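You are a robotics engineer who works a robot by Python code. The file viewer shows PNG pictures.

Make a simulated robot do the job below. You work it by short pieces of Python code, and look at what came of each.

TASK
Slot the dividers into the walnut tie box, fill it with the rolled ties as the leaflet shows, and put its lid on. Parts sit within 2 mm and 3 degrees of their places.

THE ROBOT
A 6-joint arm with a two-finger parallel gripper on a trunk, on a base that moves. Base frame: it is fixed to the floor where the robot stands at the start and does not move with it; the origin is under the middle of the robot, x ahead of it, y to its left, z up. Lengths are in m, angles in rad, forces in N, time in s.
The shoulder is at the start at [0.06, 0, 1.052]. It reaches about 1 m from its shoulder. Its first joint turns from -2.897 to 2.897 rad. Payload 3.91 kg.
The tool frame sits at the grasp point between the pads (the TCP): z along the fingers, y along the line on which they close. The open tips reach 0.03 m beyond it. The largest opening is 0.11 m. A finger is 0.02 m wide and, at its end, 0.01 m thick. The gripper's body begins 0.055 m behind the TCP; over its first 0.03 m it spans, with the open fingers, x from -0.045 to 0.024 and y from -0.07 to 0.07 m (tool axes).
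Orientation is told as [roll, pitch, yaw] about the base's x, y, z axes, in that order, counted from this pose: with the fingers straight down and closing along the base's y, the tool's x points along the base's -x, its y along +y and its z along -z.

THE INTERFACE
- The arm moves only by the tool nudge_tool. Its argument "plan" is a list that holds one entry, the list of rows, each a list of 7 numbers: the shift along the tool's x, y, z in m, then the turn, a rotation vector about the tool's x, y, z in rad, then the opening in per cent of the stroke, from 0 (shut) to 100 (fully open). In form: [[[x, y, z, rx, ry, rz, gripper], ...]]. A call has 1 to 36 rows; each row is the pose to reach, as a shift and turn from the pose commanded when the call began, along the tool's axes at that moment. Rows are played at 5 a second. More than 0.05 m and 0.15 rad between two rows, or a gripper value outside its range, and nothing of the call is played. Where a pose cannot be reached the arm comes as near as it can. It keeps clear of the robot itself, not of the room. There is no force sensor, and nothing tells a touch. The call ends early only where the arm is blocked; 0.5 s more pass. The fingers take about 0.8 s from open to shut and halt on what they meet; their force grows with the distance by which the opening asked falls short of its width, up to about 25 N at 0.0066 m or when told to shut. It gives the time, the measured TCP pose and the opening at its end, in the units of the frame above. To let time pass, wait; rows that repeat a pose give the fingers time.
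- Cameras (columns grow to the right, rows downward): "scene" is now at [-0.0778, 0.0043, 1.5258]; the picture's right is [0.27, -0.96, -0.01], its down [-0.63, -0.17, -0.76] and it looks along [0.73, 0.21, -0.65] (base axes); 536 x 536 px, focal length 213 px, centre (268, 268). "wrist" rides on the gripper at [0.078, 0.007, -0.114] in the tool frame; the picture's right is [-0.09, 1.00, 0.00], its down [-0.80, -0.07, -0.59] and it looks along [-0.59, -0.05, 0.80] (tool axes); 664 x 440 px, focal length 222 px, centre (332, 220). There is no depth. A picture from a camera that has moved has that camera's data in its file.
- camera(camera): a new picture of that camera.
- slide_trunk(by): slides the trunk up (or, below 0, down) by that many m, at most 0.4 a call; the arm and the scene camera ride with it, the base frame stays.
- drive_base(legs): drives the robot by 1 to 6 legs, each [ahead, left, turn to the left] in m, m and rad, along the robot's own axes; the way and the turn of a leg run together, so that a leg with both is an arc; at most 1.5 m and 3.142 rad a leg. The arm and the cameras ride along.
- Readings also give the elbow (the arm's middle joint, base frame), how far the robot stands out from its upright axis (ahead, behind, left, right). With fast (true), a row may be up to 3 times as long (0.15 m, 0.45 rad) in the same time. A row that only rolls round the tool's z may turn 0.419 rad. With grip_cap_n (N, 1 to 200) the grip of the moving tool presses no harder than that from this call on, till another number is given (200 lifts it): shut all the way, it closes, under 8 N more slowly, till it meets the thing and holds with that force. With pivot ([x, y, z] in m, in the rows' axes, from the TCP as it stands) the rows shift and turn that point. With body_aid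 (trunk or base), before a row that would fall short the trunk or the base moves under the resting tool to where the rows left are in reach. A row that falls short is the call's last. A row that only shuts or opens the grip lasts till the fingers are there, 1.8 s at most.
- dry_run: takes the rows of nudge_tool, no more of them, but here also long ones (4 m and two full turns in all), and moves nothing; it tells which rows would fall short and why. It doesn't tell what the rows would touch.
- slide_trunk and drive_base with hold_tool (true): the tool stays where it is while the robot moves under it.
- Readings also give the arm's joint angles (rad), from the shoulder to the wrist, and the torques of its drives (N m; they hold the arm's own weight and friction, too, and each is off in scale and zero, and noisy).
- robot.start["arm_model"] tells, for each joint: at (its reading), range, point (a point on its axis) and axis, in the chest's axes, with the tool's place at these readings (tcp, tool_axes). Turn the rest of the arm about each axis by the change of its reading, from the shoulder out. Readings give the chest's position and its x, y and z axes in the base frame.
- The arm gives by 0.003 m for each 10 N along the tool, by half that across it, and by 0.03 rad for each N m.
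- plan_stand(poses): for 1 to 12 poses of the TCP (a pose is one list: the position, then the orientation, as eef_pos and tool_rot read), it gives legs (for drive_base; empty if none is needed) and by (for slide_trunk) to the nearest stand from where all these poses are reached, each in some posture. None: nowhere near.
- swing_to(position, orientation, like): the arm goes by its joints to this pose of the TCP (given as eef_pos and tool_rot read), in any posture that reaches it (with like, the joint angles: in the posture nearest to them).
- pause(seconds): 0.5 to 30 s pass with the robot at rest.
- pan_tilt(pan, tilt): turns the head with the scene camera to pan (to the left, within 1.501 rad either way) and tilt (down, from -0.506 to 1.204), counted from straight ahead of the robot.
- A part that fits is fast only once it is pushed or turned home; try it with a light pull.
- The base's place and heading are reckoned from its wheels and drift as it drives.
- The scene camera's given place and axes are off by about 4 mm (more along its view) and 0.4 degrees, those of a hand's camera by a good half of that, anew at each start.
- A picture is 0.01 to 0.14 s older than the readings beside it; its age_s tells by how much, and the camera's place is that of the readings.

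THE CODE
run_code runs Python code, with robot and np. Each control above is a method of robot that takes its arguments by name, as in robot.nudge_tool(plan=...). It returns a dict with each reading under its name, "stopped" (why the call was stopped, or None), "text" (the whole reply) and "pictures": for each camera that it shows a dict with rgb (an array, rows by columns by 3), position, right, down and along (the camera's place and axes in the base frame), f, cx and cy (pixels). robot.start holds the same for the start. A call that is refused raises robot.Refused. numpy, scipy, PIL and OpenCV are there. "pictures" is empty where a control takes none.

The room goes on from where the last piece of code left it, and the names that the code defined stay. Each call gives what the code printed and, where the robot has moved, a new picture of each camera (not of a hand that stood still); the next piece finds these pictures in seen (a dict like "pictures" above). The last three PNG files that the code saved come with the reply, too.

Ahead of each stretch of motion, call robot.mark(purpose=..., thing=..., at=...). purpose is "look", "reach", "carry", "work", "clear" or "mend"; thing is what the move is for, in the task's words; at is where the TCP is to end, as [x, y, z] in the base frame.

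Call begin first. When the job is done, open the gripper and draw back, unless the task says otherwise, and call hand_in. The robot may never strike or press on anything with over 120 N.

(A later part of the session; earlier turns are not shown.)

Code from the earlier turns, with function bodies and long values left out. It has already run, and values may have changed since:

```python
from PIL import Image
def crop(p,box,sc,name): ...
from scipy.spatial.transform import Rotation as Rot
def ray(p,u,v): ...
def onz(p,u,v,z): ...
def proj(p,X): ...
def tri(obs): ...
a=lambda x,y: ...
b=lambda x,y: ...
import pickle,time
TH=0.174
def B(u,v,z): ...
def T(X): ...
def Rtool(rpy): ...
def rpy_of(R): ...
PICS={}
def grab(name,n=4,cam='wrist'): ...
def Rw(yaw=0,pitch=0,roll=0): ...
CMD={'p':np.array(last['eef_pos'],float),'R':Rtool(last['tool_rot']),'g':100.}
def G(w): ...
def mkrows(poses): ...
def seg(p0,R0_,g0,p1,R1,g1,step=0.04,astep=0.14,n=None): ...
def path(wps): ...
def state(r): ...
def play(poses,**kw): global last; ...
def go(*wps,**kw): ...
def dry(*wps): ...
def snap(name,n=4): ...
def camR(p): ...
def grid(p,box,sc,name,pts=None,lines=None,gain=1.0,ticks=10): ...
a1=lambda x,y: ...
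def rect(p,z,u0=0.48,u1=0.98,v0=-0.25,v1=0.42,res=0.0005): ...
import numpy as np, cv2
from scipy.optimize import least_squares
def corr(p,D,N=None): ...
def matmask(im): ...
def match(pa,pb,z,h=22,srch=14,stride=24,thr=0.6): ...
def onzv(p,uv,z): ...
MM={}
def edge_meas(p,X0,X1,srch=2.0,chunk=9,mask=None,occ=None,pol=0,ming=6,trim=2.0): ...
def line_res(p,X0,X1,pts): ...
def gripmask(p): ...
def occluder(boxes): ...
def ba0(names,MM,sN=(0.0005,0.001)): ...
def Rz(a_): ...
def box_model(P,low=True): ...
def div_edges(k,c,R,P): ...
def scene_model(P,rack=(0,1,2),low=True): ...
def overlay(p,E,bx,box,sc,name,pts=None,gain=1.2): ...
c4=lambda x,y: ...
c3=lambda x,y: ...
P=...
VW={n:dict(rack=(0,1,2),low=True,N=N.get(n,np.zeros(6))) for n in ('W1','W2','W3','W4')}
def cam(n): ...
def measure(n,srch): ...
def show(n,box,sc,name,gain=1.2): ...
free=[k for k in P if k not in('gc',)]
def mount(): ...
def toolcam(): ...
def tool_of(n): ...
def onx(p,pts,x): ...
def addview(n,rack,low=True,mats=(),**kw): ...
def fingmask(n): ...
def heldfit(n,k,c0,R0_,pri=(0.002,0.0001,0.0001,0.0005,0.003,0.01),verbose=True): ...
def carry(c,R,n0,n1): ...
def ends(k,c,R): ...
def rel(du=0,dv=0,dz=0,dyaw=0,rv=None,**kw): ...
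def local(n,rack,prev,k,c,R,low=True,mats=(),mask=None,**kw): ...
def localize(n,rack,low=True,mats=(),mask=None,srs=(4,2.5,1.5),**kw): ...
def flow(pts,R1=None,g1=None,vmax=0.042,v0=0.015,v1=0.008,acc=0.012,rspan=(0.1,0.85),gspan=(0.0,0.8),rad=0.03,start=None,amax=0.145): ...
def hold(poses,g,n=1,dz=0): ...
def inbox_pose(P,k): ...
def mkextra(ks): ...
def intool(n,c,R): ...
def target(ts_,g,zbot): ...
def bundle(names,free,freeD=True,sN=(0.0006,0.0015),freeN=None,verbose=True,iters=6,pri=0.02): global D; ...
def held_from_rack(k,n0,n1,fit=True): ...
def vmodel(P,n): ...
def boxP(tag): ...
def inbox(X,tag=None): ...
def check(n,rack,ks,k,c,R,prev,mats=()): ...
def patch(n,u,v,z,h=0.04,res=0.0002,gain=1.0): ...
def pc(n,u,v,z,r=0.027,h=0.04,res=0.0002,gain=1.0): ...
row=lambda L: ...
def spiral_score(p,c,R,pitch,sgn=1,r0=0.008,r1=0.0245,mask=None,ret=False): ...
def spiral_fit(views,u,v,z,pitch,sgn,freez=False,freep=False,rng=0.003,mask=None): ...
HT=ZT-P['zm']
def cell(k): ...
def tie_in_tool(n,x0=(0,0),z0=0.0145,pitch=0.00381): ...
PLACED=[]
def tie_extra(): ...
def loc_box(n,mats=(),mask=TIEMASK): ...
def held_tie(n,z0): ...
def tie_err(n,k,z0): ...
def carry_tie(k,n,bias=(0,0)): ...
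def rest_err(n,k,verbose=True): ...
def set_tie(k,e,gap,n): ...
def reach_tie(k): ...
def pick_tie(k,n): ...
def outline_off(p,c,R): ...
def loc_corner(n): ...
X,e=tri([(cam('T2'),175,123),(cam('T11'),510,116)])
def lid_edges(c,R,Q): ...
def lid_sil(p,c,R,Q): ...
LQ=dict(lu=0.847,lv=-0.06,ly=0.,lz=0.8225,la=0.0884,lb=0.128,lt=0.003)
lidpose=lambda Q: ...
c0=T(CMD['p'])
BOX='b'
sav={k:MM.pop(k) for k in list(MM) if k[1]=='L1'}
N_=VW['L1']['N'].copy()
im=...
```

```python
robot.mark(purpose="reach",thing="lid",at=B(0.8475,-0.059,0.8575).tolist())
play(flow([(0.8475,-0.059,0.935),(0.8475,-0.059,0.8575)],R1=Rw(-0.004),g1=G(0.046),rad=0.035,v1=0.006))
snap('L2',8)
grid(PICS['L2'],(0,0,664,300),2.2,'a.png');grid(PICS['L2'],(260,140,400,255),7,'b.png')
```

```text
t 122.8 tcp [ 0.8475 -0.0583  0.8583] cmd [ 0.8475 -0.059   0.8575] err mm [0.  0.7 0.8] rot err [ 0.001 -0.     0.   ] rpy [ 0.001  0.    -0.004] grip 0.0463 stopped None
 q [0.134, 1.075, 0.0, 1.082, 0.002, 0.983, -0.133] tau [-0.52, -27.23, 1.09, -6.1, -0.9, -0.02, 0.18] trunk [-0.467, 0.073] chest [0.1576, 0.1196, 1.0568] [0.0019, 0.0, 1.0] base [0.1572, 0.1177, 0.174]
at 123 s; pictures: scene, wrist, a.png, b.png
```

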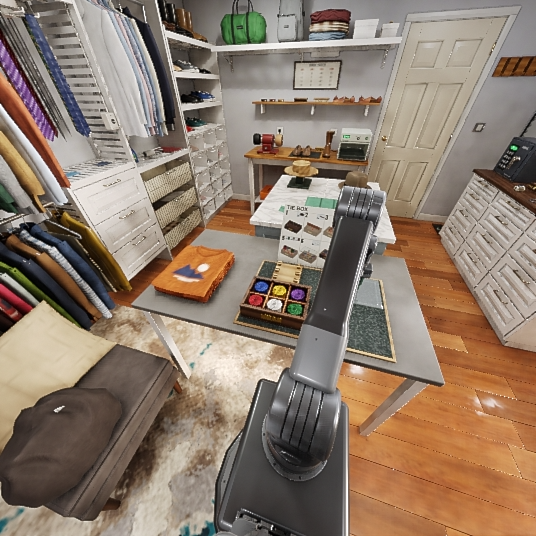

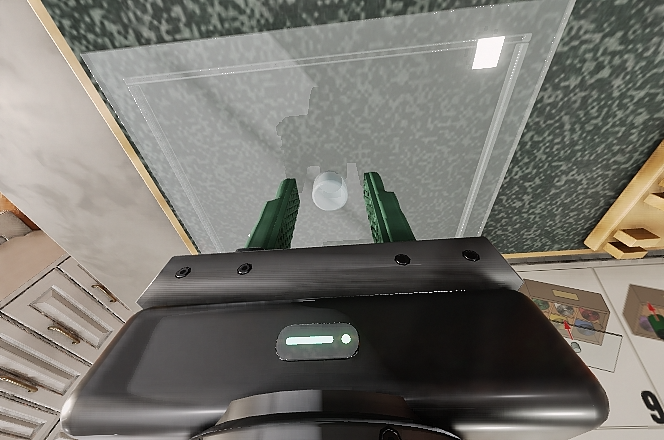

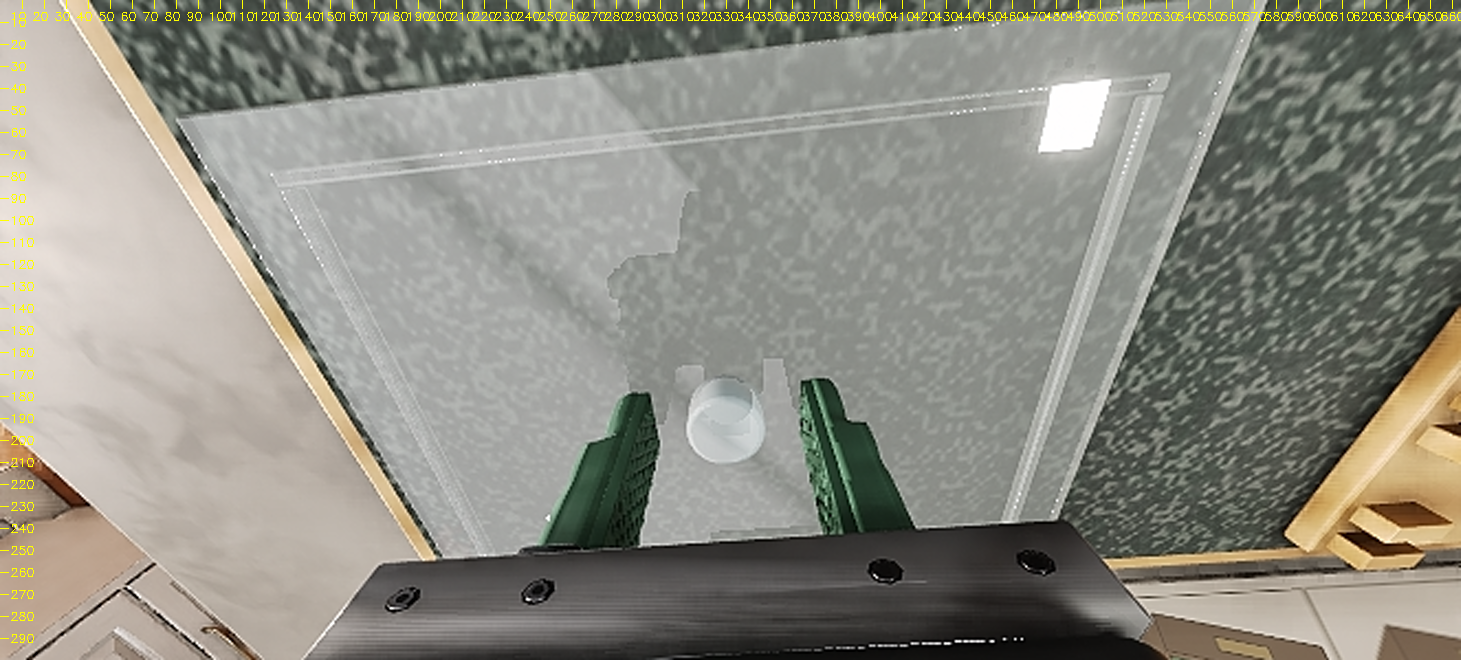

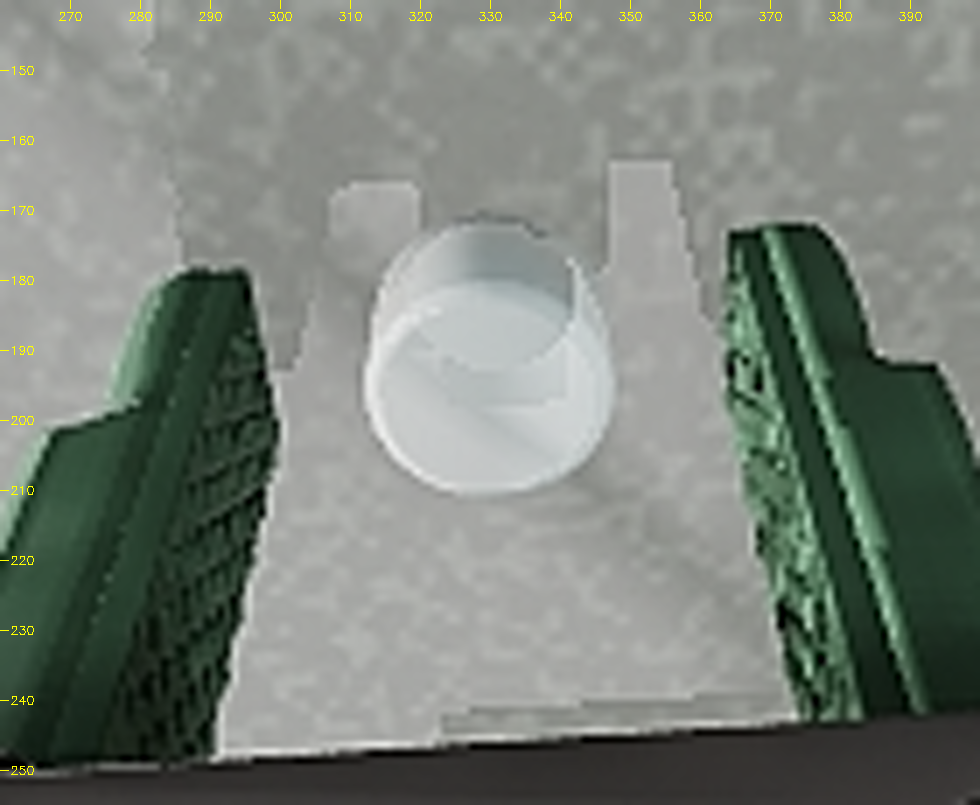

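```python
play(hold([],0),grip_cap_n=25)
snap('L3',8)
for n in('L2','L3'):localize(n,(),mats=('W1','T8','T11','T2','L1','W3'),mask=[],extra=tie_extra(),box=BOX)
def lid_meas(p,c,R,Q,sr,keys=None):
    M={}
    for k,(X0,X1) in lid_sil(p,c,R,Q).items():
        if keys and k not in keys:continue
        o=edge_meas(p,X0,X1,srch=sr,mask=gripmask(p),chunk=14)
        if o:M[k]=np.array(o)
    return M
LV={'L2':None,'T2':[('lt_a',-1),('lb_b',1),('lb_a',-1)],'T11':[('lb_a',-1),('lt_b',1),('lb_b',1)],'T5':[('lb_a',-1)],'W1':None,'T17':[('lb_a',-1),('lt_b',1),('lb_b',1)],'L1':[('lb_a',-1),('lb_b',1),('lt_b',-1)]}
LQ.update(lu=0.848,lv=-0.059,lz=0.8235)
ks=['lu','lv','ly','lz','la','lb','lt']
for sr in(3,2,1.5):
    MS={n:lid_meas(cam(n),*lidpose(LQ),LQ,sr,keys) for n,keys in LV.items()}
    def f(x):
        Q=dict(zip(ks,x));E=lid_edges(*lidpose(Q),Q);r=np.concatenate([line_res(cam(n),*E[k],m)/(0.3*max(1,np.sqrt(len(m)/4))) for n,M in MS.items() for k,m in M.items()])
        return np.r_[(Q['lt']-0.003)/0.001,np.sign(r)*np.sqrt(4*np.log1p(r**2/4))]
    o=least_squares(f,[LQ[k] for k in ks],x_scale=1e-3);LQ.update(zip(ks,o.x))
print({k:round(v,4) for k,v in LQ.items()},(1000*np.sqrt(np.diag(np.linalg.inv(o.jac.T@o.jac)))).round(2),o.cost,len(o.fun))
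E=lid_edges(*lidpose(LQ),LQ)
for n,M in MS.items():print(n,{k:(len(m),round(float(np.median(line_res(cam(n),*E[k],m))),2)) for k,m in M.items()})
overlay(cam('L3'),E,[],(60,0,260,160),7,'a.png',gain=1);overlay(cam('L3'),E,[],(440,0,600,160),7,'b.png',gain=1)
```

```text
t 124.0 tcp [ 0.8484 -0.0596  0.8595] cmd [ 0.8475 -0.059   0.8575] err mm [ 0.9 -0.6  2. ] rot err [ 0.001  0.002 -0.   ] rpy [ 0.001  0.002 -0.004] grip 0.0232 stopped None
 q [0.134, 1.077, 0.0, 1.077, 0.002, 0.99, -0.133] tau [-0.73, -25.05, 0.58, -4.72, -0.52, 0.3, 0.11] trunk [-0.467, 0.073] chest [0.1576, 0.1195, 1.0568] [0.0019, -0.0002, 1.0] base [0.1572, 0.1177, 0.174]
mat W1 L2 2
mat T8 L2 41
mat T11 L2 18
mat T2 L2 28
mat L1 L2 3
mat W3 L2 6
cost 133 n 196 
  L2 [-1.03 -1.44  1.53 -3.46 -0.87  6.14] sd [0.16 0.38 0.2  0.96 0.76 1.14]
L2 tool [ 0.8482 -0.0586  0.8556] [ 0.0044 -0.0014 -0.0105] cmd [ 0.8475 -0.059   0.8575] [ 0.     0.    -0.004]
mat W1 L3 2
mat T8 L3 41
mat T11 L3 18
mat T2 L3 29
mat L1 L3 3
mat W3 L3 6
cost 138 n 198 
  L3 [-0.14 -0.93  2.18 -4.83 -0.66  7.51] sd [0.16 0.38 0.2  0.96 0.76 1.13]
L3 tool [ 0.849  -0.0584  0.8563] [ 0.0049 -0.0003 -0.0105] cmd [ 0.8475 -0.059   0.8575] [ 0.     0.    -0.004]
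{'lu': np.float64(0.8495), 'lv': np.float64(-0.0595), 'ly': np.float64(-0.0042), 'lz': np.float64(0.8231), 'la': np.float64(0.0911), 'lb': np.float64(0.1287), 'lt': np.float64(0.0018)} [0.27 0.08 0.67 0.18 0.28 0.14 0.27] 50.35808931410882 178
L2 {('lt_a', -1): (22, -0.47), ('lt_b', -1): (16, 0.26), ('lt_b', 1): (17, -0.31)}
T2 {('lt_a', -1): (13, 0.52), ('lb_b', 1): (12, -0.01)}
T11 {('lb_a', -1): (12, -0.2), ('lt_b', 1): (10, 0.16)}
T5 {('lb_a', -1): (21, 0.14)}
W1 {('lt_b', -1): (4, -0.11), ('lb_a', -1): (8, 0.45), ('lt_a', 1): (6, -0.0), ('lt_b', 1): (1, -0.23)}
T17 {('lb_a', -1): (8, -0.29), ('lt_b', 1): (7, 0.22)}
L1 {('lt_b', -1): (7, -0.88), ('lb_a', -1): (11, 0.81), ('lb_b', 1): (2, 0.23)}
at 124 s; pictures: scene, wrist, a.png, b.png
```

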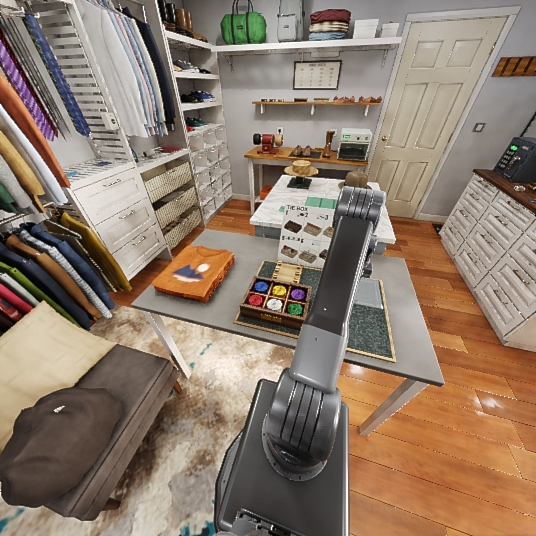

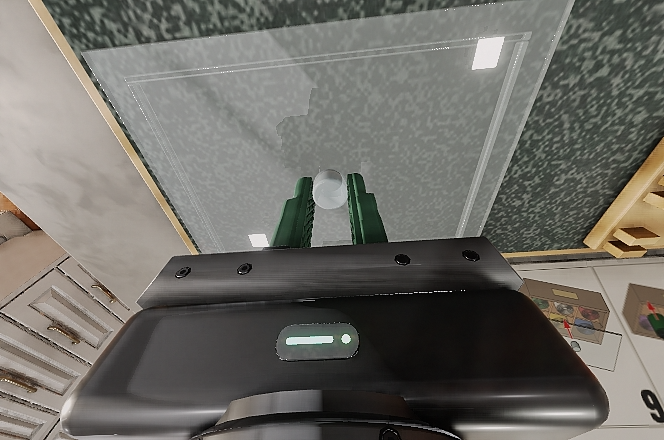

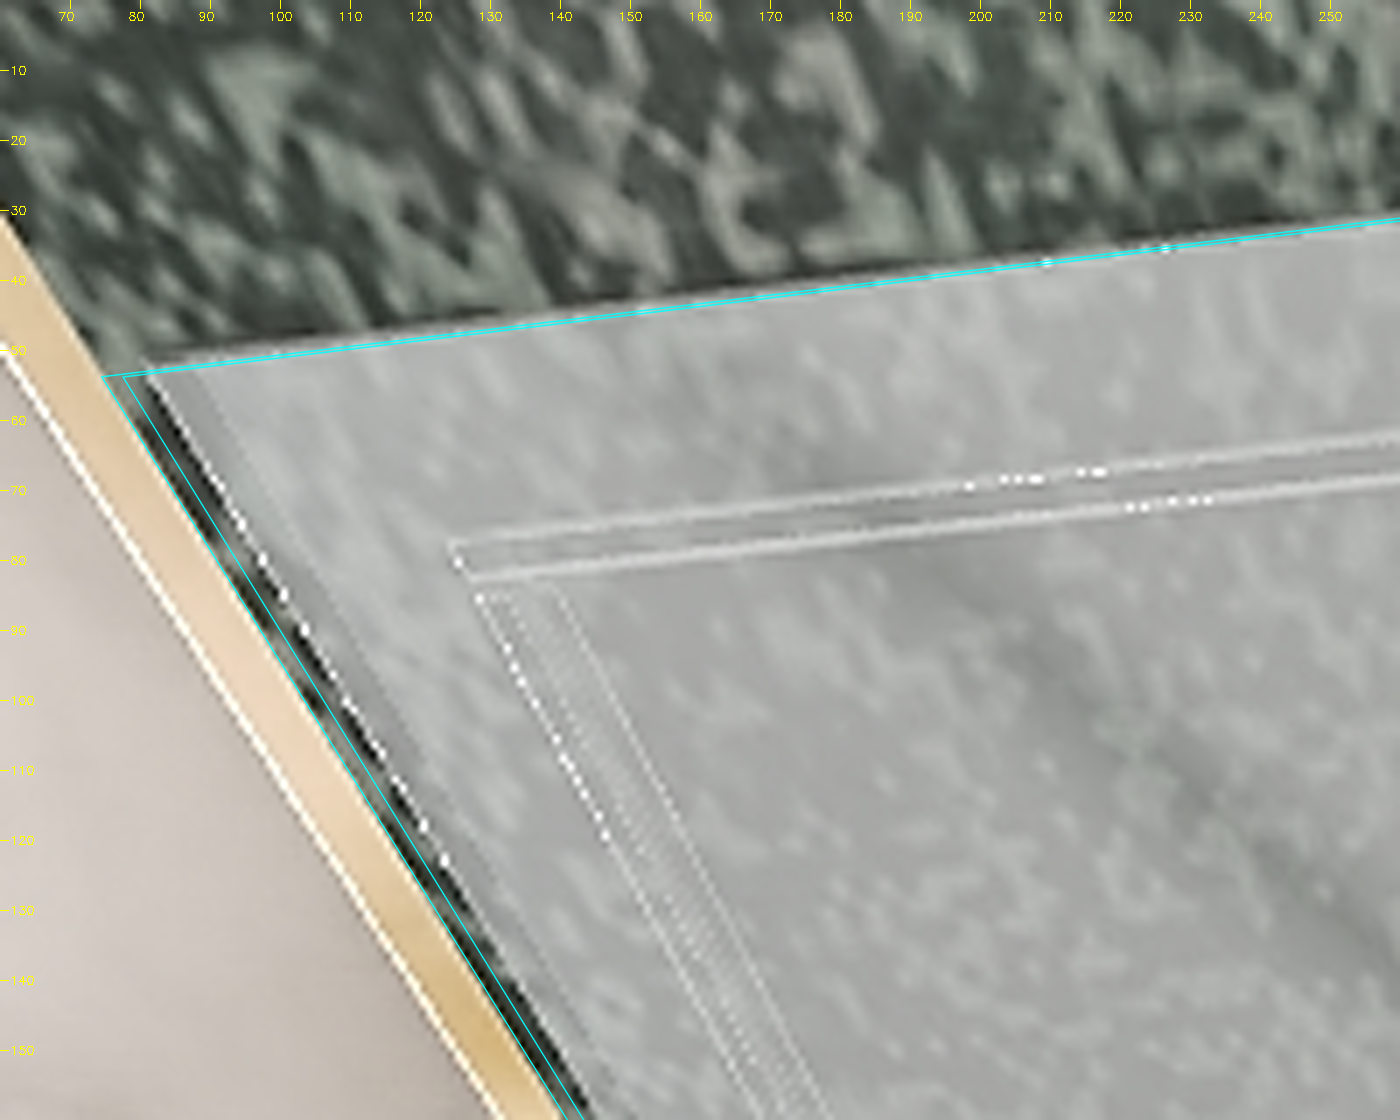

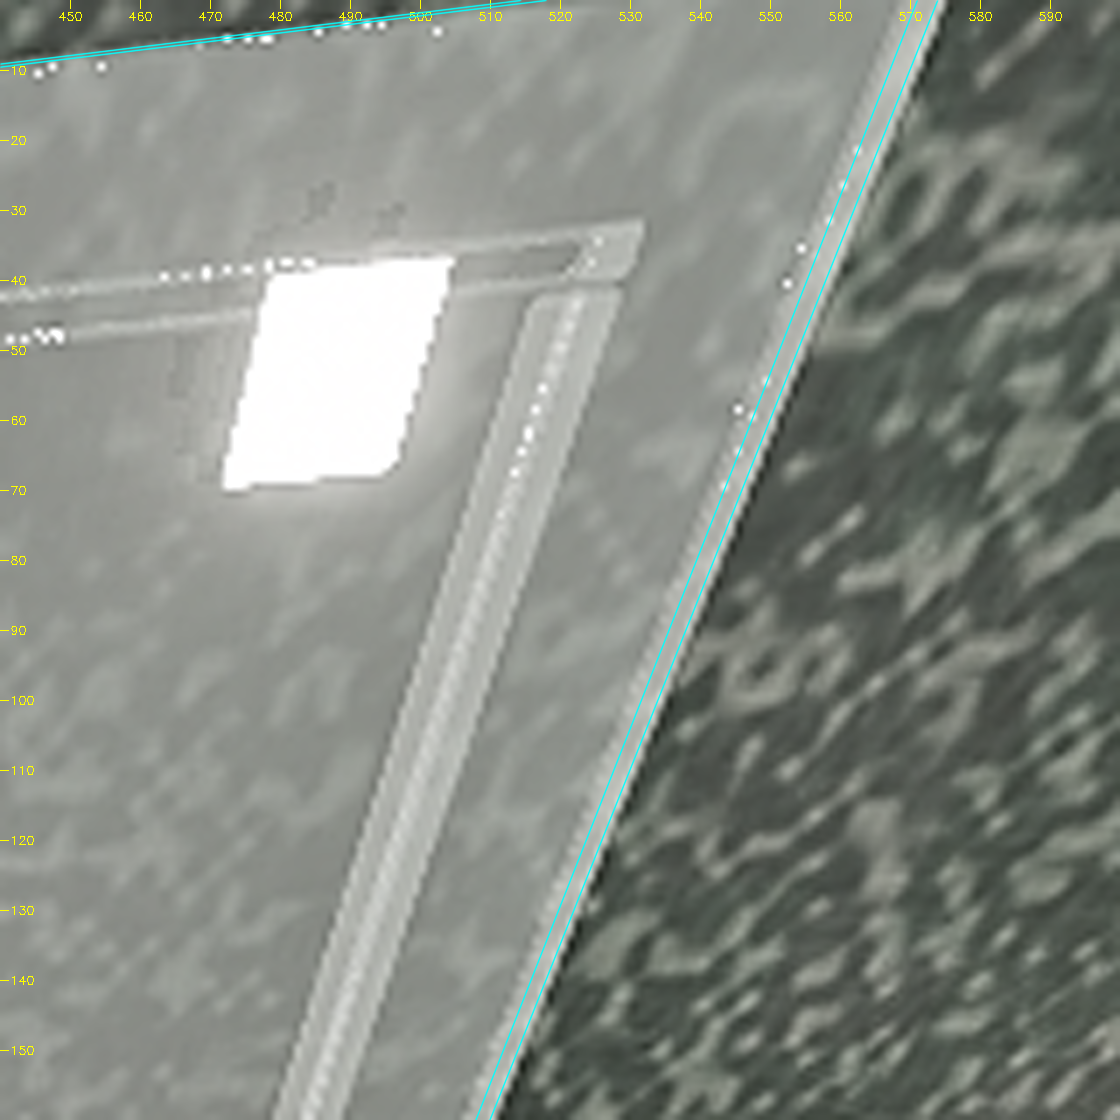

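```python
for k,m in list(MM.items()):
    if len(m):
        ins=(m[:,5]>0.745)&(m[:,5]<0.96)&(m[:,6]>-0.21)&(m[:,6]<0.085);MM[k]=m[~ins]
for n in('T13','T14','T15','T16','T17','T18','T19','T20','T21','T22','L2','L3'):VW[n]['box']='b'
for n in('T12','T13','T15','T16','T18','T19','T20','T21','T22','T3','T4','T6','T7','T10','W20','W21'):
    VW[n]['loose']=2
names=[n for n in VW if n not in('T12','T13','T15','T16','T18','T19','T20','T21','T22','T3','T4','T6','T7','T10')]
for n in names:VW[n]['loose']=1.5
t0=time.time()
for it in range(2):
    for n in names:measure(n,1.5)
    bundle(names,free+['bu_a','bv_a','by_a','bu_b','bv_b','by_b'],verbose=it==1)
print(time.time()-t0)
for k,m in MM.items():
    if len(m) and k[1] in('L2','L3','L1'):print(k,len(m),np.abs(proj(cam(k[0]),onzv(cam(k[1]),m[:,2:4],P['zm']))-m[:,:2]).mean().round(2))
```

```text
cost 1089 n 8092 bu=0.6574(0.3) bv=0.2417(0.3) by=-0.0034(0.9) ha=0.0885(0.0) hb=0.1283(0.1) zt=0.8859(1.3) zf=0.8220(1.3) zm=0.8139(1.3) gw=0.0029(0.0) gs=0.0396(0.0) tot=0.0118(0.0) zd=0.8758(1.3) H=0.0497(0.0) th=0.0025(0.0) L0=0.1194(0.3) L1=0.0799(0.1) sw=0.0030(0.0) sc=0.0045(0.1) du0=0.8229(0.3) dv0=0.2409(0.3) dy0=-0.0017(1.2) du1=0.8730(0.3) dv1=0.2411(0.3) dy1=-0.0025(1.1) du2=0.9233(0.3) dv2=0.2410(0.3) dy2=-0.0005(1.1) bu_a=0.0002(0.1) bv_a=0.0005(0.1) by_a=-0.0028(0.3) bu_b=0.0003(0.1) bv_b=-0.0001(0.1) by_b=-0.0040(0.5)
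D [ 0.0007  0.0014 -0.0005  0.0012  0.0001 -0.0024] sd [0.0003 0.0008 0.001  0.0004 0.0006 0.0008]
  W1 [-0.81  0.65 -0.06  2.21  0.67 -0.2 ] sd [0.34 0.42 0.32 0.78 0.57 0.49]
  W2 [-0.06 -1.42  0.5   1.48 -1.29 -1.37] sd [0.64 0.68 0.77 2.03 1.74 1.78]
  W3 [ 0.75 -0.39  0.08 -4.18 -1.08 -0.12] sd [0.32 0.31 0.22 0.75 0.64 0.56]
  W4 [-0.03 -0.27  0.33 -1.77  0.16  0.85] sd [0.25 0.24 0.21 0.66 0.51 0.5 ]
  W5 [ 0.53 -0.44  0.5  -1.3  -0.05 -0.31] sd [0.25 0.22 0.21 0.64 0.5  0.51]
  W6 [-0.05 -1.45  0.62 -0.06 -1.73  0.25] sd [0.27 0.26 0.21 0.68 0.58 0.55]
  W8 [-0.3   0.76 -0.96  0.92  0.87  0.66] sd [0.27 0.26 0.21 0.68 0.57 0.54]
  W9 [-0.07 -0.19  0.46 -0.15 -0.35  1.54] sd [0.27 0.26 0.21 0.72 0.57 0.54]
  W10 [-0.    1.14  0.59  0.5   1.78  0.51] sd [0.26 0.24 0.2  0.83 0.58 0.53]
  W11 [-0.22  0.65 -0.26  0.98  0.07  0.17] sd [0.26 0.24 0.23 0.7  0.65 0.55]
  W12 [-0.19  0.04 -0.38  0.26  0.77  0.25] sd [0.27 0.25 0.24 0.79 0.76 0.58]
  W13 [-1.05 -0.03 -0.56 -0.42  2.93 -0.67] sd [0.26 0.24 0.22 0.72 0.5  0.47]
  W14 [ 1.04  0.81 -1.18  2.39  0.96  0.18] sd [0.27 0.24 0.22 0.73 0.52 0.49]
  W15 [ 0.18 -0.55 -1.06 -0.47  1.   -0.75] sd [0.26 0.24 0.22 0.73 0.53 0.49]
  W16 [ 0.76  0.03 -0.1   2.47 -2.44  0.67] sd [0.25 0.22 0.21 0.68 0.53 0.5 ]
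  W17 [-0.69  0.49 -1.08 -0.74  2.51  0.26] sd [0.28 0.29 0.26 0.74 0.8  0.64]
  W18 [-0.01  0.24 -0.5   0.67  3.64  1.25] sd [0.31 0.31 0.27 0.87 0.97 0.67]
  W19 [2.41 0.08 0.13 1.81 0.67 1.52] sd [0.26 0.26 0.24 0.77 0.51 0.5 ]
  W20 [ 0.4   0.89 -1.57  2.03 -0.45  2.98] sd [0.27 0.26 0.24 0.74 0.54 0.54]
  W21 [ 0.81  0.38  0.37 -0.06 -2.49  2.27] sd [0.28 0.24 0.23 0.69 0.69 0.57]
  T2 [-0.38  0.94  1.24 -2.49  0.25  0.76] sd [0.26 0.26 0.24 1.19 0.76 0.61]
  T5 [-0.71  0.74  0.35 -1.04  0.88  0.27] sd [0.34 0.38 0.27 1.75 0.78 0.68]
  T8 [-0.66 -0.32  1.22 -1.18 -0.81 -1.48] sd [0.2  0.2  0.18 0.57 0.45 0.45]
  T9 [ 0.81  0.36  0.03 -0.59 -2.7  -1.75] sd [0.17 0.18 0.17 0.67 0.47 0.48]
  T11 [-0.15  0.1   1.32 -0.14 -0.77 -1.73] sd [0.25 0.24 0.2  0.65 0.44 0.47]
  T14 [-0.01 -0.56 -0.88 -1.97 -3.57 -0.26] sd [0.21 0.23 0.21 0.61 0.52 0.49]
  T17 [-0.88  0.4   0.43 -0.69  0.07 -1.25] sd [0.24 0.26 0.22 0.65 0.47 0.46]
  L1 [-0.84 -1.01 -0.29  0.55  2.14 -0.62] sd [0.25 0.25 0.23 0.57 0.48 0.47]
  L2 [-1.22  0.14  0.29 -0.95 -2.09 -1.53] sd [0.32 0.37 0.29 0.85 0.79 0.95]
  L3 [-0.36  0.81  0.92 -1.93 -1.85 -0.6 ] sd [0.32 0.37 0.29 0.85 0.79 0.95]
45.94363737106323
('W1', 'L1') 32 0.04
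('T8', 'L1') 18 0.04
('T11', 'L1') 46 0.04
('T17', 'L1') 60 0.02
('W3', 'L1') 3 0.03
('W1', 'L2') 2 0.04
('T8', 'L2') 41 0.05
('T11', 'L2') 18 0.06
('T2', 'L2') 28 0.09
('L1', 'L2') 3 0.05
('W3', 'L2') 6 0.04
('W1', 'L3') 2 0.03
('T8', 'L3') 41 0.06
('T11', 'L3') 18 0.05
('T2', 'L3') 29 0.1
('L1', 'L3') 3 0.05
('W3', 'L3') 6 0.05
at 124 s; pictures: none, as the robot has not moved
```

```python
p=cam('L3')
for z in(0.823,0.824,0.825):
    print(z,T(onzv(p,[(81,51.5),(123.3,122.5),(574.5,0),(527,117),(260,30.7),(440,8)],z))[:,:2].round(4).tolist())
print('lip top',T(onzv(p,[(124,77.3),(147,120),(532,31.5),(499.5,125)],0.820))[:,:2].round(4).tolist())
print('lip bot inner',T(onzv(p,[(140,85),(158,120),(516.3,42.5),(489,125)],P['zm']))[:,:2].round(4).tolist())
def lid_meas(p,c,R,Q,sr,keys=None):
    M={};mk=gripmask(p)
    for k,(X0,X1) in lid_sil(p,c,R,Q).items():
        if keys and k not in keys:continue
        # polarity: the lid is the brighter side
        Xs=X0+np.outer([0.3,0.7],X1-X0);q=proj(p,Xs);d=q[1]-q[0];nn=np.array([-d[1],d[0]]);pol=int(np.sign((proj(p,Xs[0]+(c-Xs[0])*0.05)-q[0])@nn))
        o=edge_meas(p,X0,X1,srch=sr,mask=mk,chunk=14,pol=pol)
        if o:M[k]=np.array(o)
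    return M
```

```text
0.823 [[0.7578, -0.1877], [0.7943, -0.1881], [0.761, 0.0692], [0.8143, 0.0687], [0.7582, -0.0878], [0.758, 0.0041]]
0.824 [[0.7579, -0.1868], [0.7941, -0.1872], [0.7611, 0.0684], [0.8141, 0.0679], [0.7583, -0.0876], [0.7581, 0.0037]]
0.825 [[0.758, -0.1859], [0.794, -0.1863], [0.7612, 0.0676], [0.8138, 0.0671], [0.7584, -0.0873], [0.7582, 0.0034]]
lip top [[0.7711, -0.1743], [0.7947, -0.1744], [0.7715, 0.0557], [0.8186, 0.0552]]
lip bot inner [[0.7758, -0.1718], [0.7962, -0.1718], [0.7756, 0.0532], [0.8197, 0.0522]]
at 124 s; pictures: none, as the robot has not moved
```

```python
LQ.update(lu=0.8465,lv=-0.0595,lz=0.8235,ly=-0.003,la=0.0885,lb=0.1283,lt=0.003)
LV={'L2':None,'T2':[('lt_a',-1),('lb_b',1),('lb_a',-1)],'T11':[('lb_a',-1),('lt_b',1),('lb_b',1)],'T5':[('lb_a',-1)],'W1':None,'T17':[('lb_a',-1),('lt_b',1),('lb_b',1)],'L1':[('lb_a',-1),('lb_b',1),('lt_b',-1)],'T8':None}
for sr in(2,1.5):
    MS={n:lid_meas(cam(n),*lidpose(LQ),LQ,sr,keys) for n,keys in LV.items()}
    def f(x):
        Q=dict(zip(ks,x));E=lid_edges(*lidpose(Q),Q);r=np.concatenate([line_res(cam(n),*E[k],m)/(0.3*max(1,np.sqrt(len(m)/4))) for n,M in MS.items() for k,m in M.items()])
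        return np.r_[(Q['lt']-0.003)/0.001,(Q['lb']-Q['la']-(P['hb']-P['ha']))/0.0002,np.sign(r)*np.sqrt(4*np.log1p(r**2/4))]
    o=least_squares(f,[LQ[k] for k in ks],x_scale=1e-3);LQ.update(zip(ks,o.x))
print({k:round(float(v),4) for k,v in LQ.items()},(1000*np.sqrt(np.diag(np.linalg.inv(o.jac.T@o.jac)))).round(2),o.cost,len(o.fun))
E=lid_edges(*lidpose(LQ),LQ)
for n,M in MS.items():print(n,{k:(len(m),round(float(np.median(line_res(cam(n),*E[k],m))),2)) for k,m in M.items()})
X,e=tri([(cam('T5'),565,225),(cam('W1'),363.3,209.5),(cam('L2'),329.8,195.3),(cam('L1'),169,249)]);print('knob top',T(X),np.round(np.array(e)*1000,1))
def lidfit(n,c0,R0_,pri=(0.002,0.002,0.0003,0.002,0.002,0.02),srs=(2.5,1.5),keys=None):
    p=cam(n);x=np.zeros(6);pose=lambda x:(c0+R0_@x[:3],R0_@Rot.from_rotvec(x[3:]).as_matrix())
    for sr in srs:
        M=lid_meas(p,*pose(x),LQ,sr,keys)
        def f(x):
            E=lid_edges(*pose(x),LQ);r=np.concatenate([line_res(p,*E[k],m)/(0.3*max(1,np.sqrt(len(m)/4))) for k,m in M.items()])
            return np.r_[x/np.array(pri),np.sign(r)*np.sqrt(4*np.log1p(r**2/4))]
        o=least_squares(f,x,x_scale=1e-3);x=o.x
    E=lid_edges(*pose(x),LQ);print('lid',(1000*x).round(2),'sd',(1000*np.sqrt(np.diag(np.linalg.inv(o.jac.T@o.jac)))).round(2),{k:(len(m),round(float(np.median(line_res(p,*E[k],m))),2)) for k,m in M.items()})
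    return pose(x)
cL,RL=lidfit('L3',*lidpose(LQ))
tL,RtL=intool('L3',cL,RL);print(tL,Rot.from_matrix(RtL@np.round(RtL).T).as_rotvec(),T(tool_of('L3')[0]))
E=lid_edges(cL,RL,LQ);overlay(cam('L3'),E,[],(60,0,260,160),6,'a.png',gain=1);overlay(cam('L3'),E,[],(440,0,600,160),6,'b.png',gain=1)
```

```text
{'lu': 0.8469, 'lv': -0.06, 'ly': -0.0029, 'lz': 0.8233, 'la': 0.0886, 'lb': 0.1286, 'lt': 0.0028} [0.18 0.07 0.58 0.16 0.19 0.12 0.25] 22.909831575116076 183
L2 {('lt_a', -1): (29, -0.22), ('lt_b', -1): (16, 0.09), ('lt_b', 1): (17, -0.15)}
T2 {('lt_a', -1): (13, 0.29), ('lb_b', 1): (10, -0.09)}
T11 {('lb_a', -1): (11, -0.07), ('lt_b', 1): (10, 0.12)}
T5 {('lb_a', -1): (21, -0.07)}
W1 {('lt_b', -1): (4, -0.11), ('lb_a', -1): (8, 0.3), ('lt_a', 1): (6, -0.24), ('lt_b', 1): (1, -0.11)}
T17 {('lb_a', -1): (7, -0.09), ('lt_b', 1): (7, 0.13)}
L1 {('lb_a', -1): (11, 0.72), ('lb_b', 1): (2, 0.23)}
T8 {('lb_a', -1): (3, 0.0), ('lb_b', 1): (5, -0.1)}
knob top [ 0.8466 -0.0592  0.8438] [1.2 2.  0.5 1.3]
lid [-0.07  0.33  0.17 -0.    0.13  0.25] sd [0.06 0.24 0.1  1.98 1.52 0.89] {('lt_a', -1): (28, 0.01), ('lt_b', -1): (16, 0.02), ('lt_b', 1): (17, -0.02)}
[ 0.0023 -0.0007  0.0347] [-0.0006 -0.003  -0.002 ] [ 0.8492 -0.0589  0.8581]
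at 124 s; pictures: a.png, b.png
```

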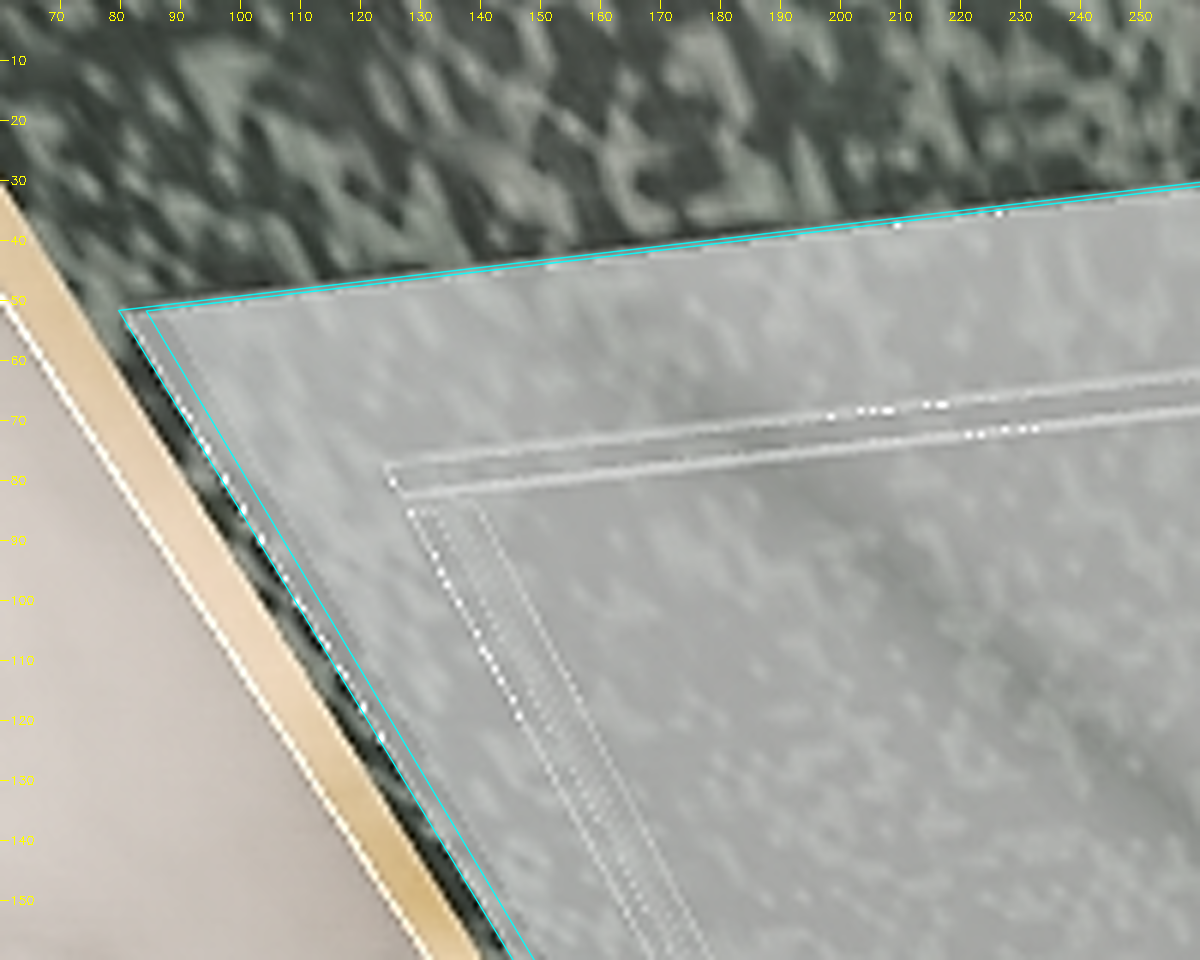

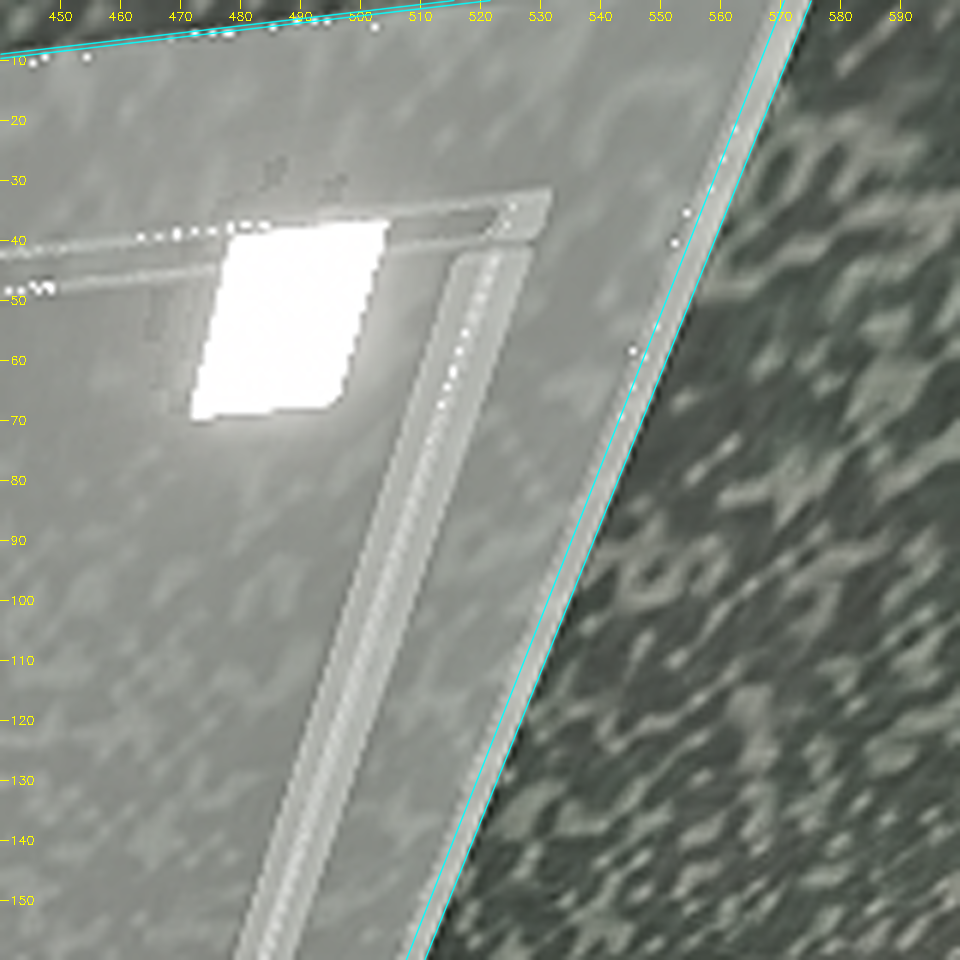

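```python
robot.mark(purpose="carry",thing="lid",at=B(0.6597,0.2416,0.924).tolist())
play(flow([(0.8475,-0.059,0.962),(0.6597,0.2416,0.962),(0.6597,0.2416,0.937)],R1=Rw(-0.008),rad=0.035,vmax=0.036,v0=0.005,v1=0.005,acc=0.007))
snap('L4',8)
grid(PICS['L4'],(40,0,630,270),2.5,'a.png')
```

```text
t 128.7 tcp [0.661  0.2421 0.9394] cmd [0.6597 0.2416 0.937 ] err mm [1.3 0.5 2.4] rot err [0.001 0.004 0.004] rpy [ 0.001  0.004 -0.004] grip 0.0232 stopped None
 q [-0.483, 0.651, 0.0, 1.682, 0.003, 0.808, 0.483] tau [-0.09, -18.9, 0.75, -5.49, -0.76, 0.1, 0.06] trunk [-0.467, 0.073] chest [0.1555, 0.1199, 1.0559] [0.001, 0.0009, 1.0] base [0.1571, 0.1177, 0.174]
at 129 s; pictures: scene, wrist, a.png
```

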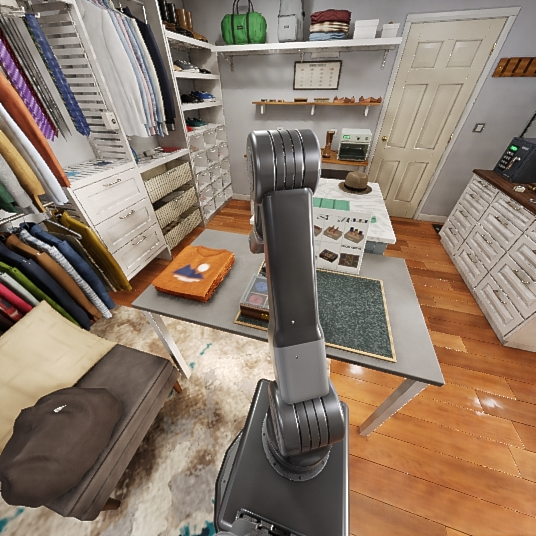

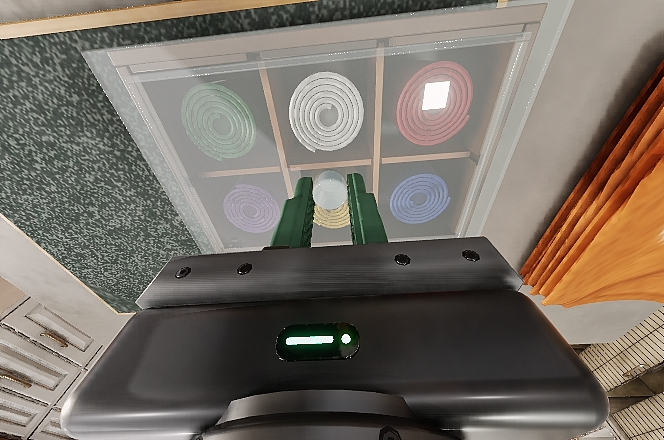

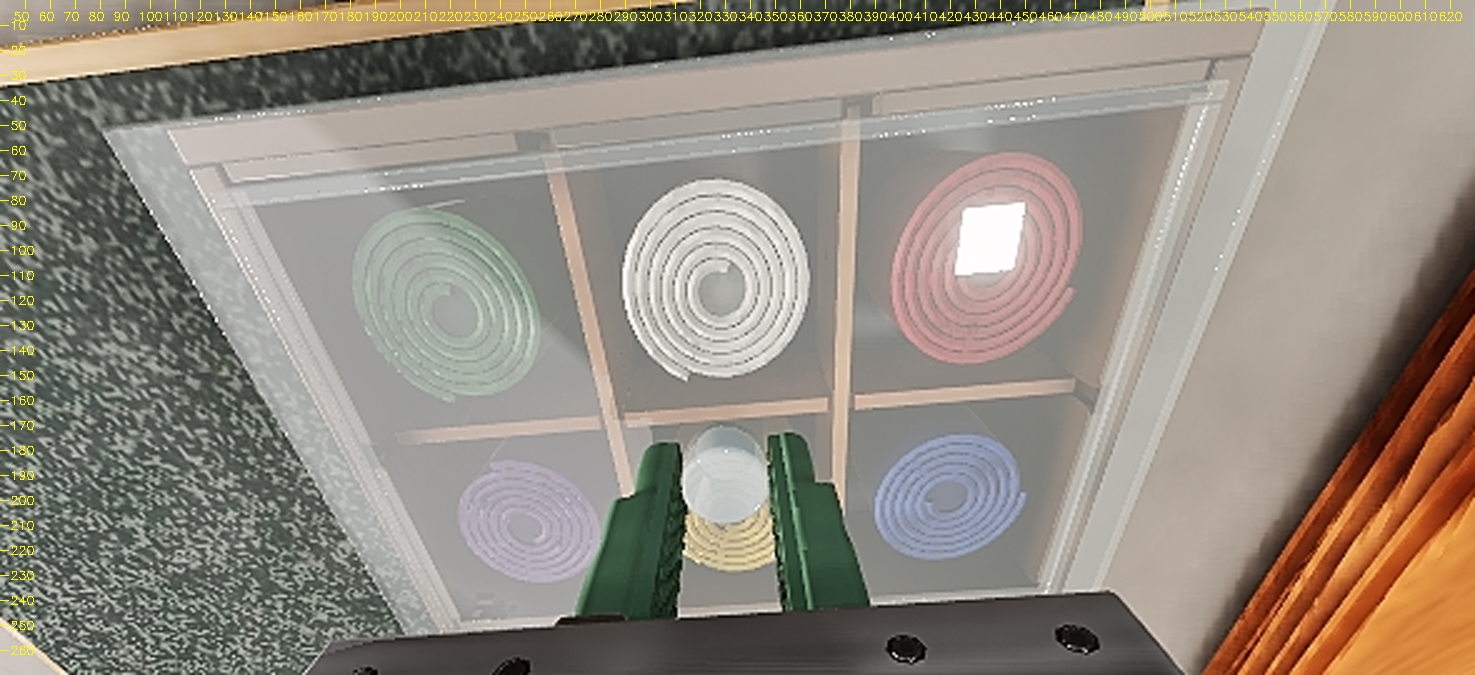

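```python
def matmask_only(n):
    for k,m in list(MM.items()):
        if k[1]==n and len(m):
            q=m[:,2:4];poly=np.array([(70,45),(585,-10),(490,250),(195,262)],np.float32)
            MM[k]=m[[cv2.pointPolygonTest(poly,(float(x),float(y)),True)<-8 for x,y in q]]
def loc_lid(n):
    for key in [k for k in MM if k[1]==n]: del MM[key]
    addview(n,(),True,mats=('L1','T11','T17','T8','W1'),mask=[[(305,165),(355,165),(355,215),(305,215)],[(415,75),(455,75),(455,115),(415,115)]],extra=tie_extra(),box=BOX,skip=('fl_a','fl_b','db','dv','ds','bo_a','bo_b','vo','gv_a','gv_b','to_a','ti_a','ti_b','de','dc'))
    matmask_only(n);VW[n]['M']={}
    bundle([n],[],freeD=False,verbose=False,sN=(0.003,0.006))
    for sr in(2,1.5):
        measure(n,sr);bundle([n],[],freeD=False,verbose=sr<2,sN=(0.003,0.006))
    p_,R_=tool_of(n);print(n,'tool',T(p_),rpy_of(R_)-[0,0,TH])
    E,_=vmodel(P,n);print({k:(len(m),round(float(np.median(line_res(cam(n),*E[k],m))),2)) for k,m in VW[n]['M'].items()})
def lid_err(c,R):
    Q=boxP(BOX);rv=Rot.from_matrix(Rz(TH+Q['by']).T@R).as_rotvec();x=inbox(c)
    print('lid centre mm',(1000*x[:2]).round(2),'top over rim',round(1000*(x[2]-P['zt']),2),'rot mrad',(1000*rv).round(1));return x,rv
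loc_lid('L4')
c,R=carry(cL,RL,'L3','L4');lid_err(c,R)
c4_,R4_=lidfit('L4',c,R,pri=(0.002,0.002,0.001,0.005,0.01,0.02));x,rv=lid_err(c4_,R4_)
for k in PLACED:rest_err('L4',k)
E,bx=vmodel(P,'L4');E={k:v for k,v in E.items() if k[0] in('to_a','to_b','ti_a','ti_b','dt')};E.update(lid_sil(cam('L4'),c4_,R4_,LQ))
overlay(cam('L4'),E,bx,(60,0,600,260),2.8,'a.png',gain=0.7)
```

```text
mat L1 L4 45
mat T11 L4 17
mat T17 L4 26
mat T8 L4 5
mat W1 L4 13
cost 9 n 315 
  L4 [ 0.88 -0.58  0.15  0.35  0.9   0.52] sd [0.1  0.1  0.11 0.38 0.34 0.2 ]
L4 tool [0.6599 0.2425 0.9376] [ 0.0011  0.0036 -0.0036]
{('to_b', -1): (24, -0.18), ('to_b', 1): (26, 0.03), ('dt', 0, -1, 0): (6, 0.09), ('dt', 0, -1, 1): (6, 0.04), ('dt', 0, -1, 2): (6, 0.13), ('dt', 0, 1, 0): (6, -0.08), ('dt', 0, 1, 1): (2, -0.06), ('dt', 0, 1, 2): (7, -0.05), ('dt', 1, -1, 0): (12, 0.01), ('dt', 1, 1, 0): (11, -0.18), ('dt', 2, -1, 0): (13, 0.17), ('dt', 2, 1, 0): (14, 0.0)}
lid centre mm [-0.28  0.32] top over rim 17.04 rot mrad [1.7 0.6 5.8]
lid [-0.09 -0.16 -0.1   0.19 -0.7  -0.47] sd [0.06 0.53 0.14 4.71 2.36 0.95] {('lt_a', -1): (28, -0.04), ('lt_b', -1): (16, 0.02), ('lt_b', 1): (17, 0.0)}
lid centre mm [-0.37  0.16] top over rim 16.93 rot mrad [ 1.9 -0.1  5.3]
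L4 blue score 0.031 spiral err [-0.2   0.96] outline err [-0.2   0.96] mid [-0.2   0.96]
L4 yellow score 0.018 spiral err [-0.83 -0.41] outline err [-0.83 -0.41] mid [-0.83 -0.41]
L4 purple score 0.015 spiral err [-0.66 -1.15] outline err [-0.66 -1.15] mid [-0.66 -1.15]
L4 green score 0.018 spiral err [ 0.12 -1.04] outline err [ 0.12 -1.04] mid [ 0.12 -1.04]
L4 white score 0.049 spiral err [0.33 1.33] outline err [0.33 1.33] mid [0.33 1.33]
L4 red score 0.022 spiral err [-0.34  0.31] outline err [-0.34  0.31] mid [-0.34  0.31]
at 129 s; pictures: a.png
```

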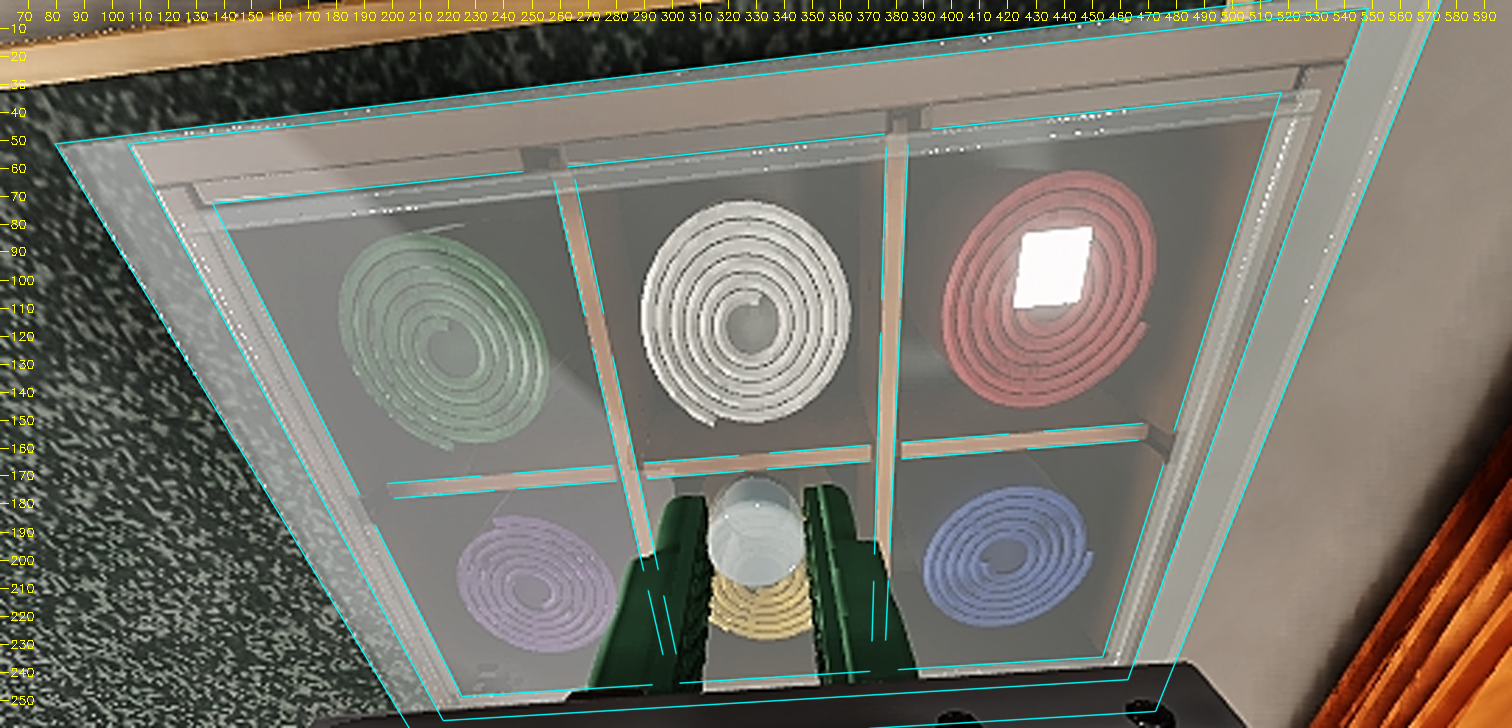

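```python
go(rel(0.0003,-0.0001,-0.005,-0.004,n=2),rel(0.0003,-0.0001,-0.013,-0.004,step=0.002))
snap('L5',8);loc_lid('L5')
c,R=carry(c4_,R4_,'L4','L5');lid_err(c,R)
c5_,R5_=lidfit('L5',c,R,pri=(0.002,0.002,0.001,0.005,0.01,0.02));x,rv=lid_err(c5_,R5_)
grid(PICS['L5'],(40,0,630,270),2.5,'a.png',gain=0.7)
```

```text
t 130.4 tcp [0.6596 0.241  0.9267] cmd [0.66   0.2415 0.924 ] err mm [-0.4 -0.5  2.7] rot err [-0.001  0.003 -0.001] rpy [-0.001  0.003 -0.013] grip 0.0232 stopped None
 q [-0.482, 0.677, 0.0, 1.688, 0.003, 0.778, 0.492] tau [-0.69, -18.69, 0.29, -5.64, -0.83, -0.06, 0.14] trunk [-0.467, 0.073] chest [0.1555, 0.1199, 1.0559] [0.001, 0.0009, 1.0] base [0.1572, 0.1177, 0.174]
mat L1 L5 78
mat T11 L5 27
mat T17 L5 40
mat T8 L5 9
mat W1 L5 19
cost 15 n 439 
  L5 [ 1.37 -0.19 -0.1   0.07  1.43 -0.85] sd [0.08 0.08 0.09 0.29 0.27 0.17]
L5 tool [0.6605 0.2416 0.9246] [ 0.0004  0.0046 -0.0125]
{('to_b', -1): (24, -0.18), ('to_b', 1): (26, 0.13), ('dt', 0, -1, 0): (6, 0.1), ('dt', 0, -1, 1): (2, 0.07), ('dt', 0, -1, 2): (8, 0.2), ('dt', 0, 1, 0): (6, -0.07), ('dt', 0, 1, 1): (2, 0.07), ('dt', 0, 1, 2): (7, -0.06), ('dt', 1, -1, 0): (13, -0.06), ('dt', 1, 1, 0): (12, -0.23), ('dt', 2, -1, 0): (14, 0.23), ('dt', 2, 1, 0): (15, 0.02)}
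lid centre mm [ 0.25 -0.74] top over rim 4.0 rot mrad [ 1.2  0.9 -3.6]
lid [-0.01 -0.02 -0.03  0.25  0.29  0.11] sd [0.06 0.53 0.14 4.71 2.36 0.95] {('lt_a', -1): (28, -0.03), ('lt_b', -1): (16, -0.01), ('lt_b', 1): (17, 0.0)}
lid centre mm [ 0.24 -0.76] top over rim 3.97 rot mrad [ 1.5  1.2 -3.5]
at 130 s; pictures: scene, wrist, a.png
```

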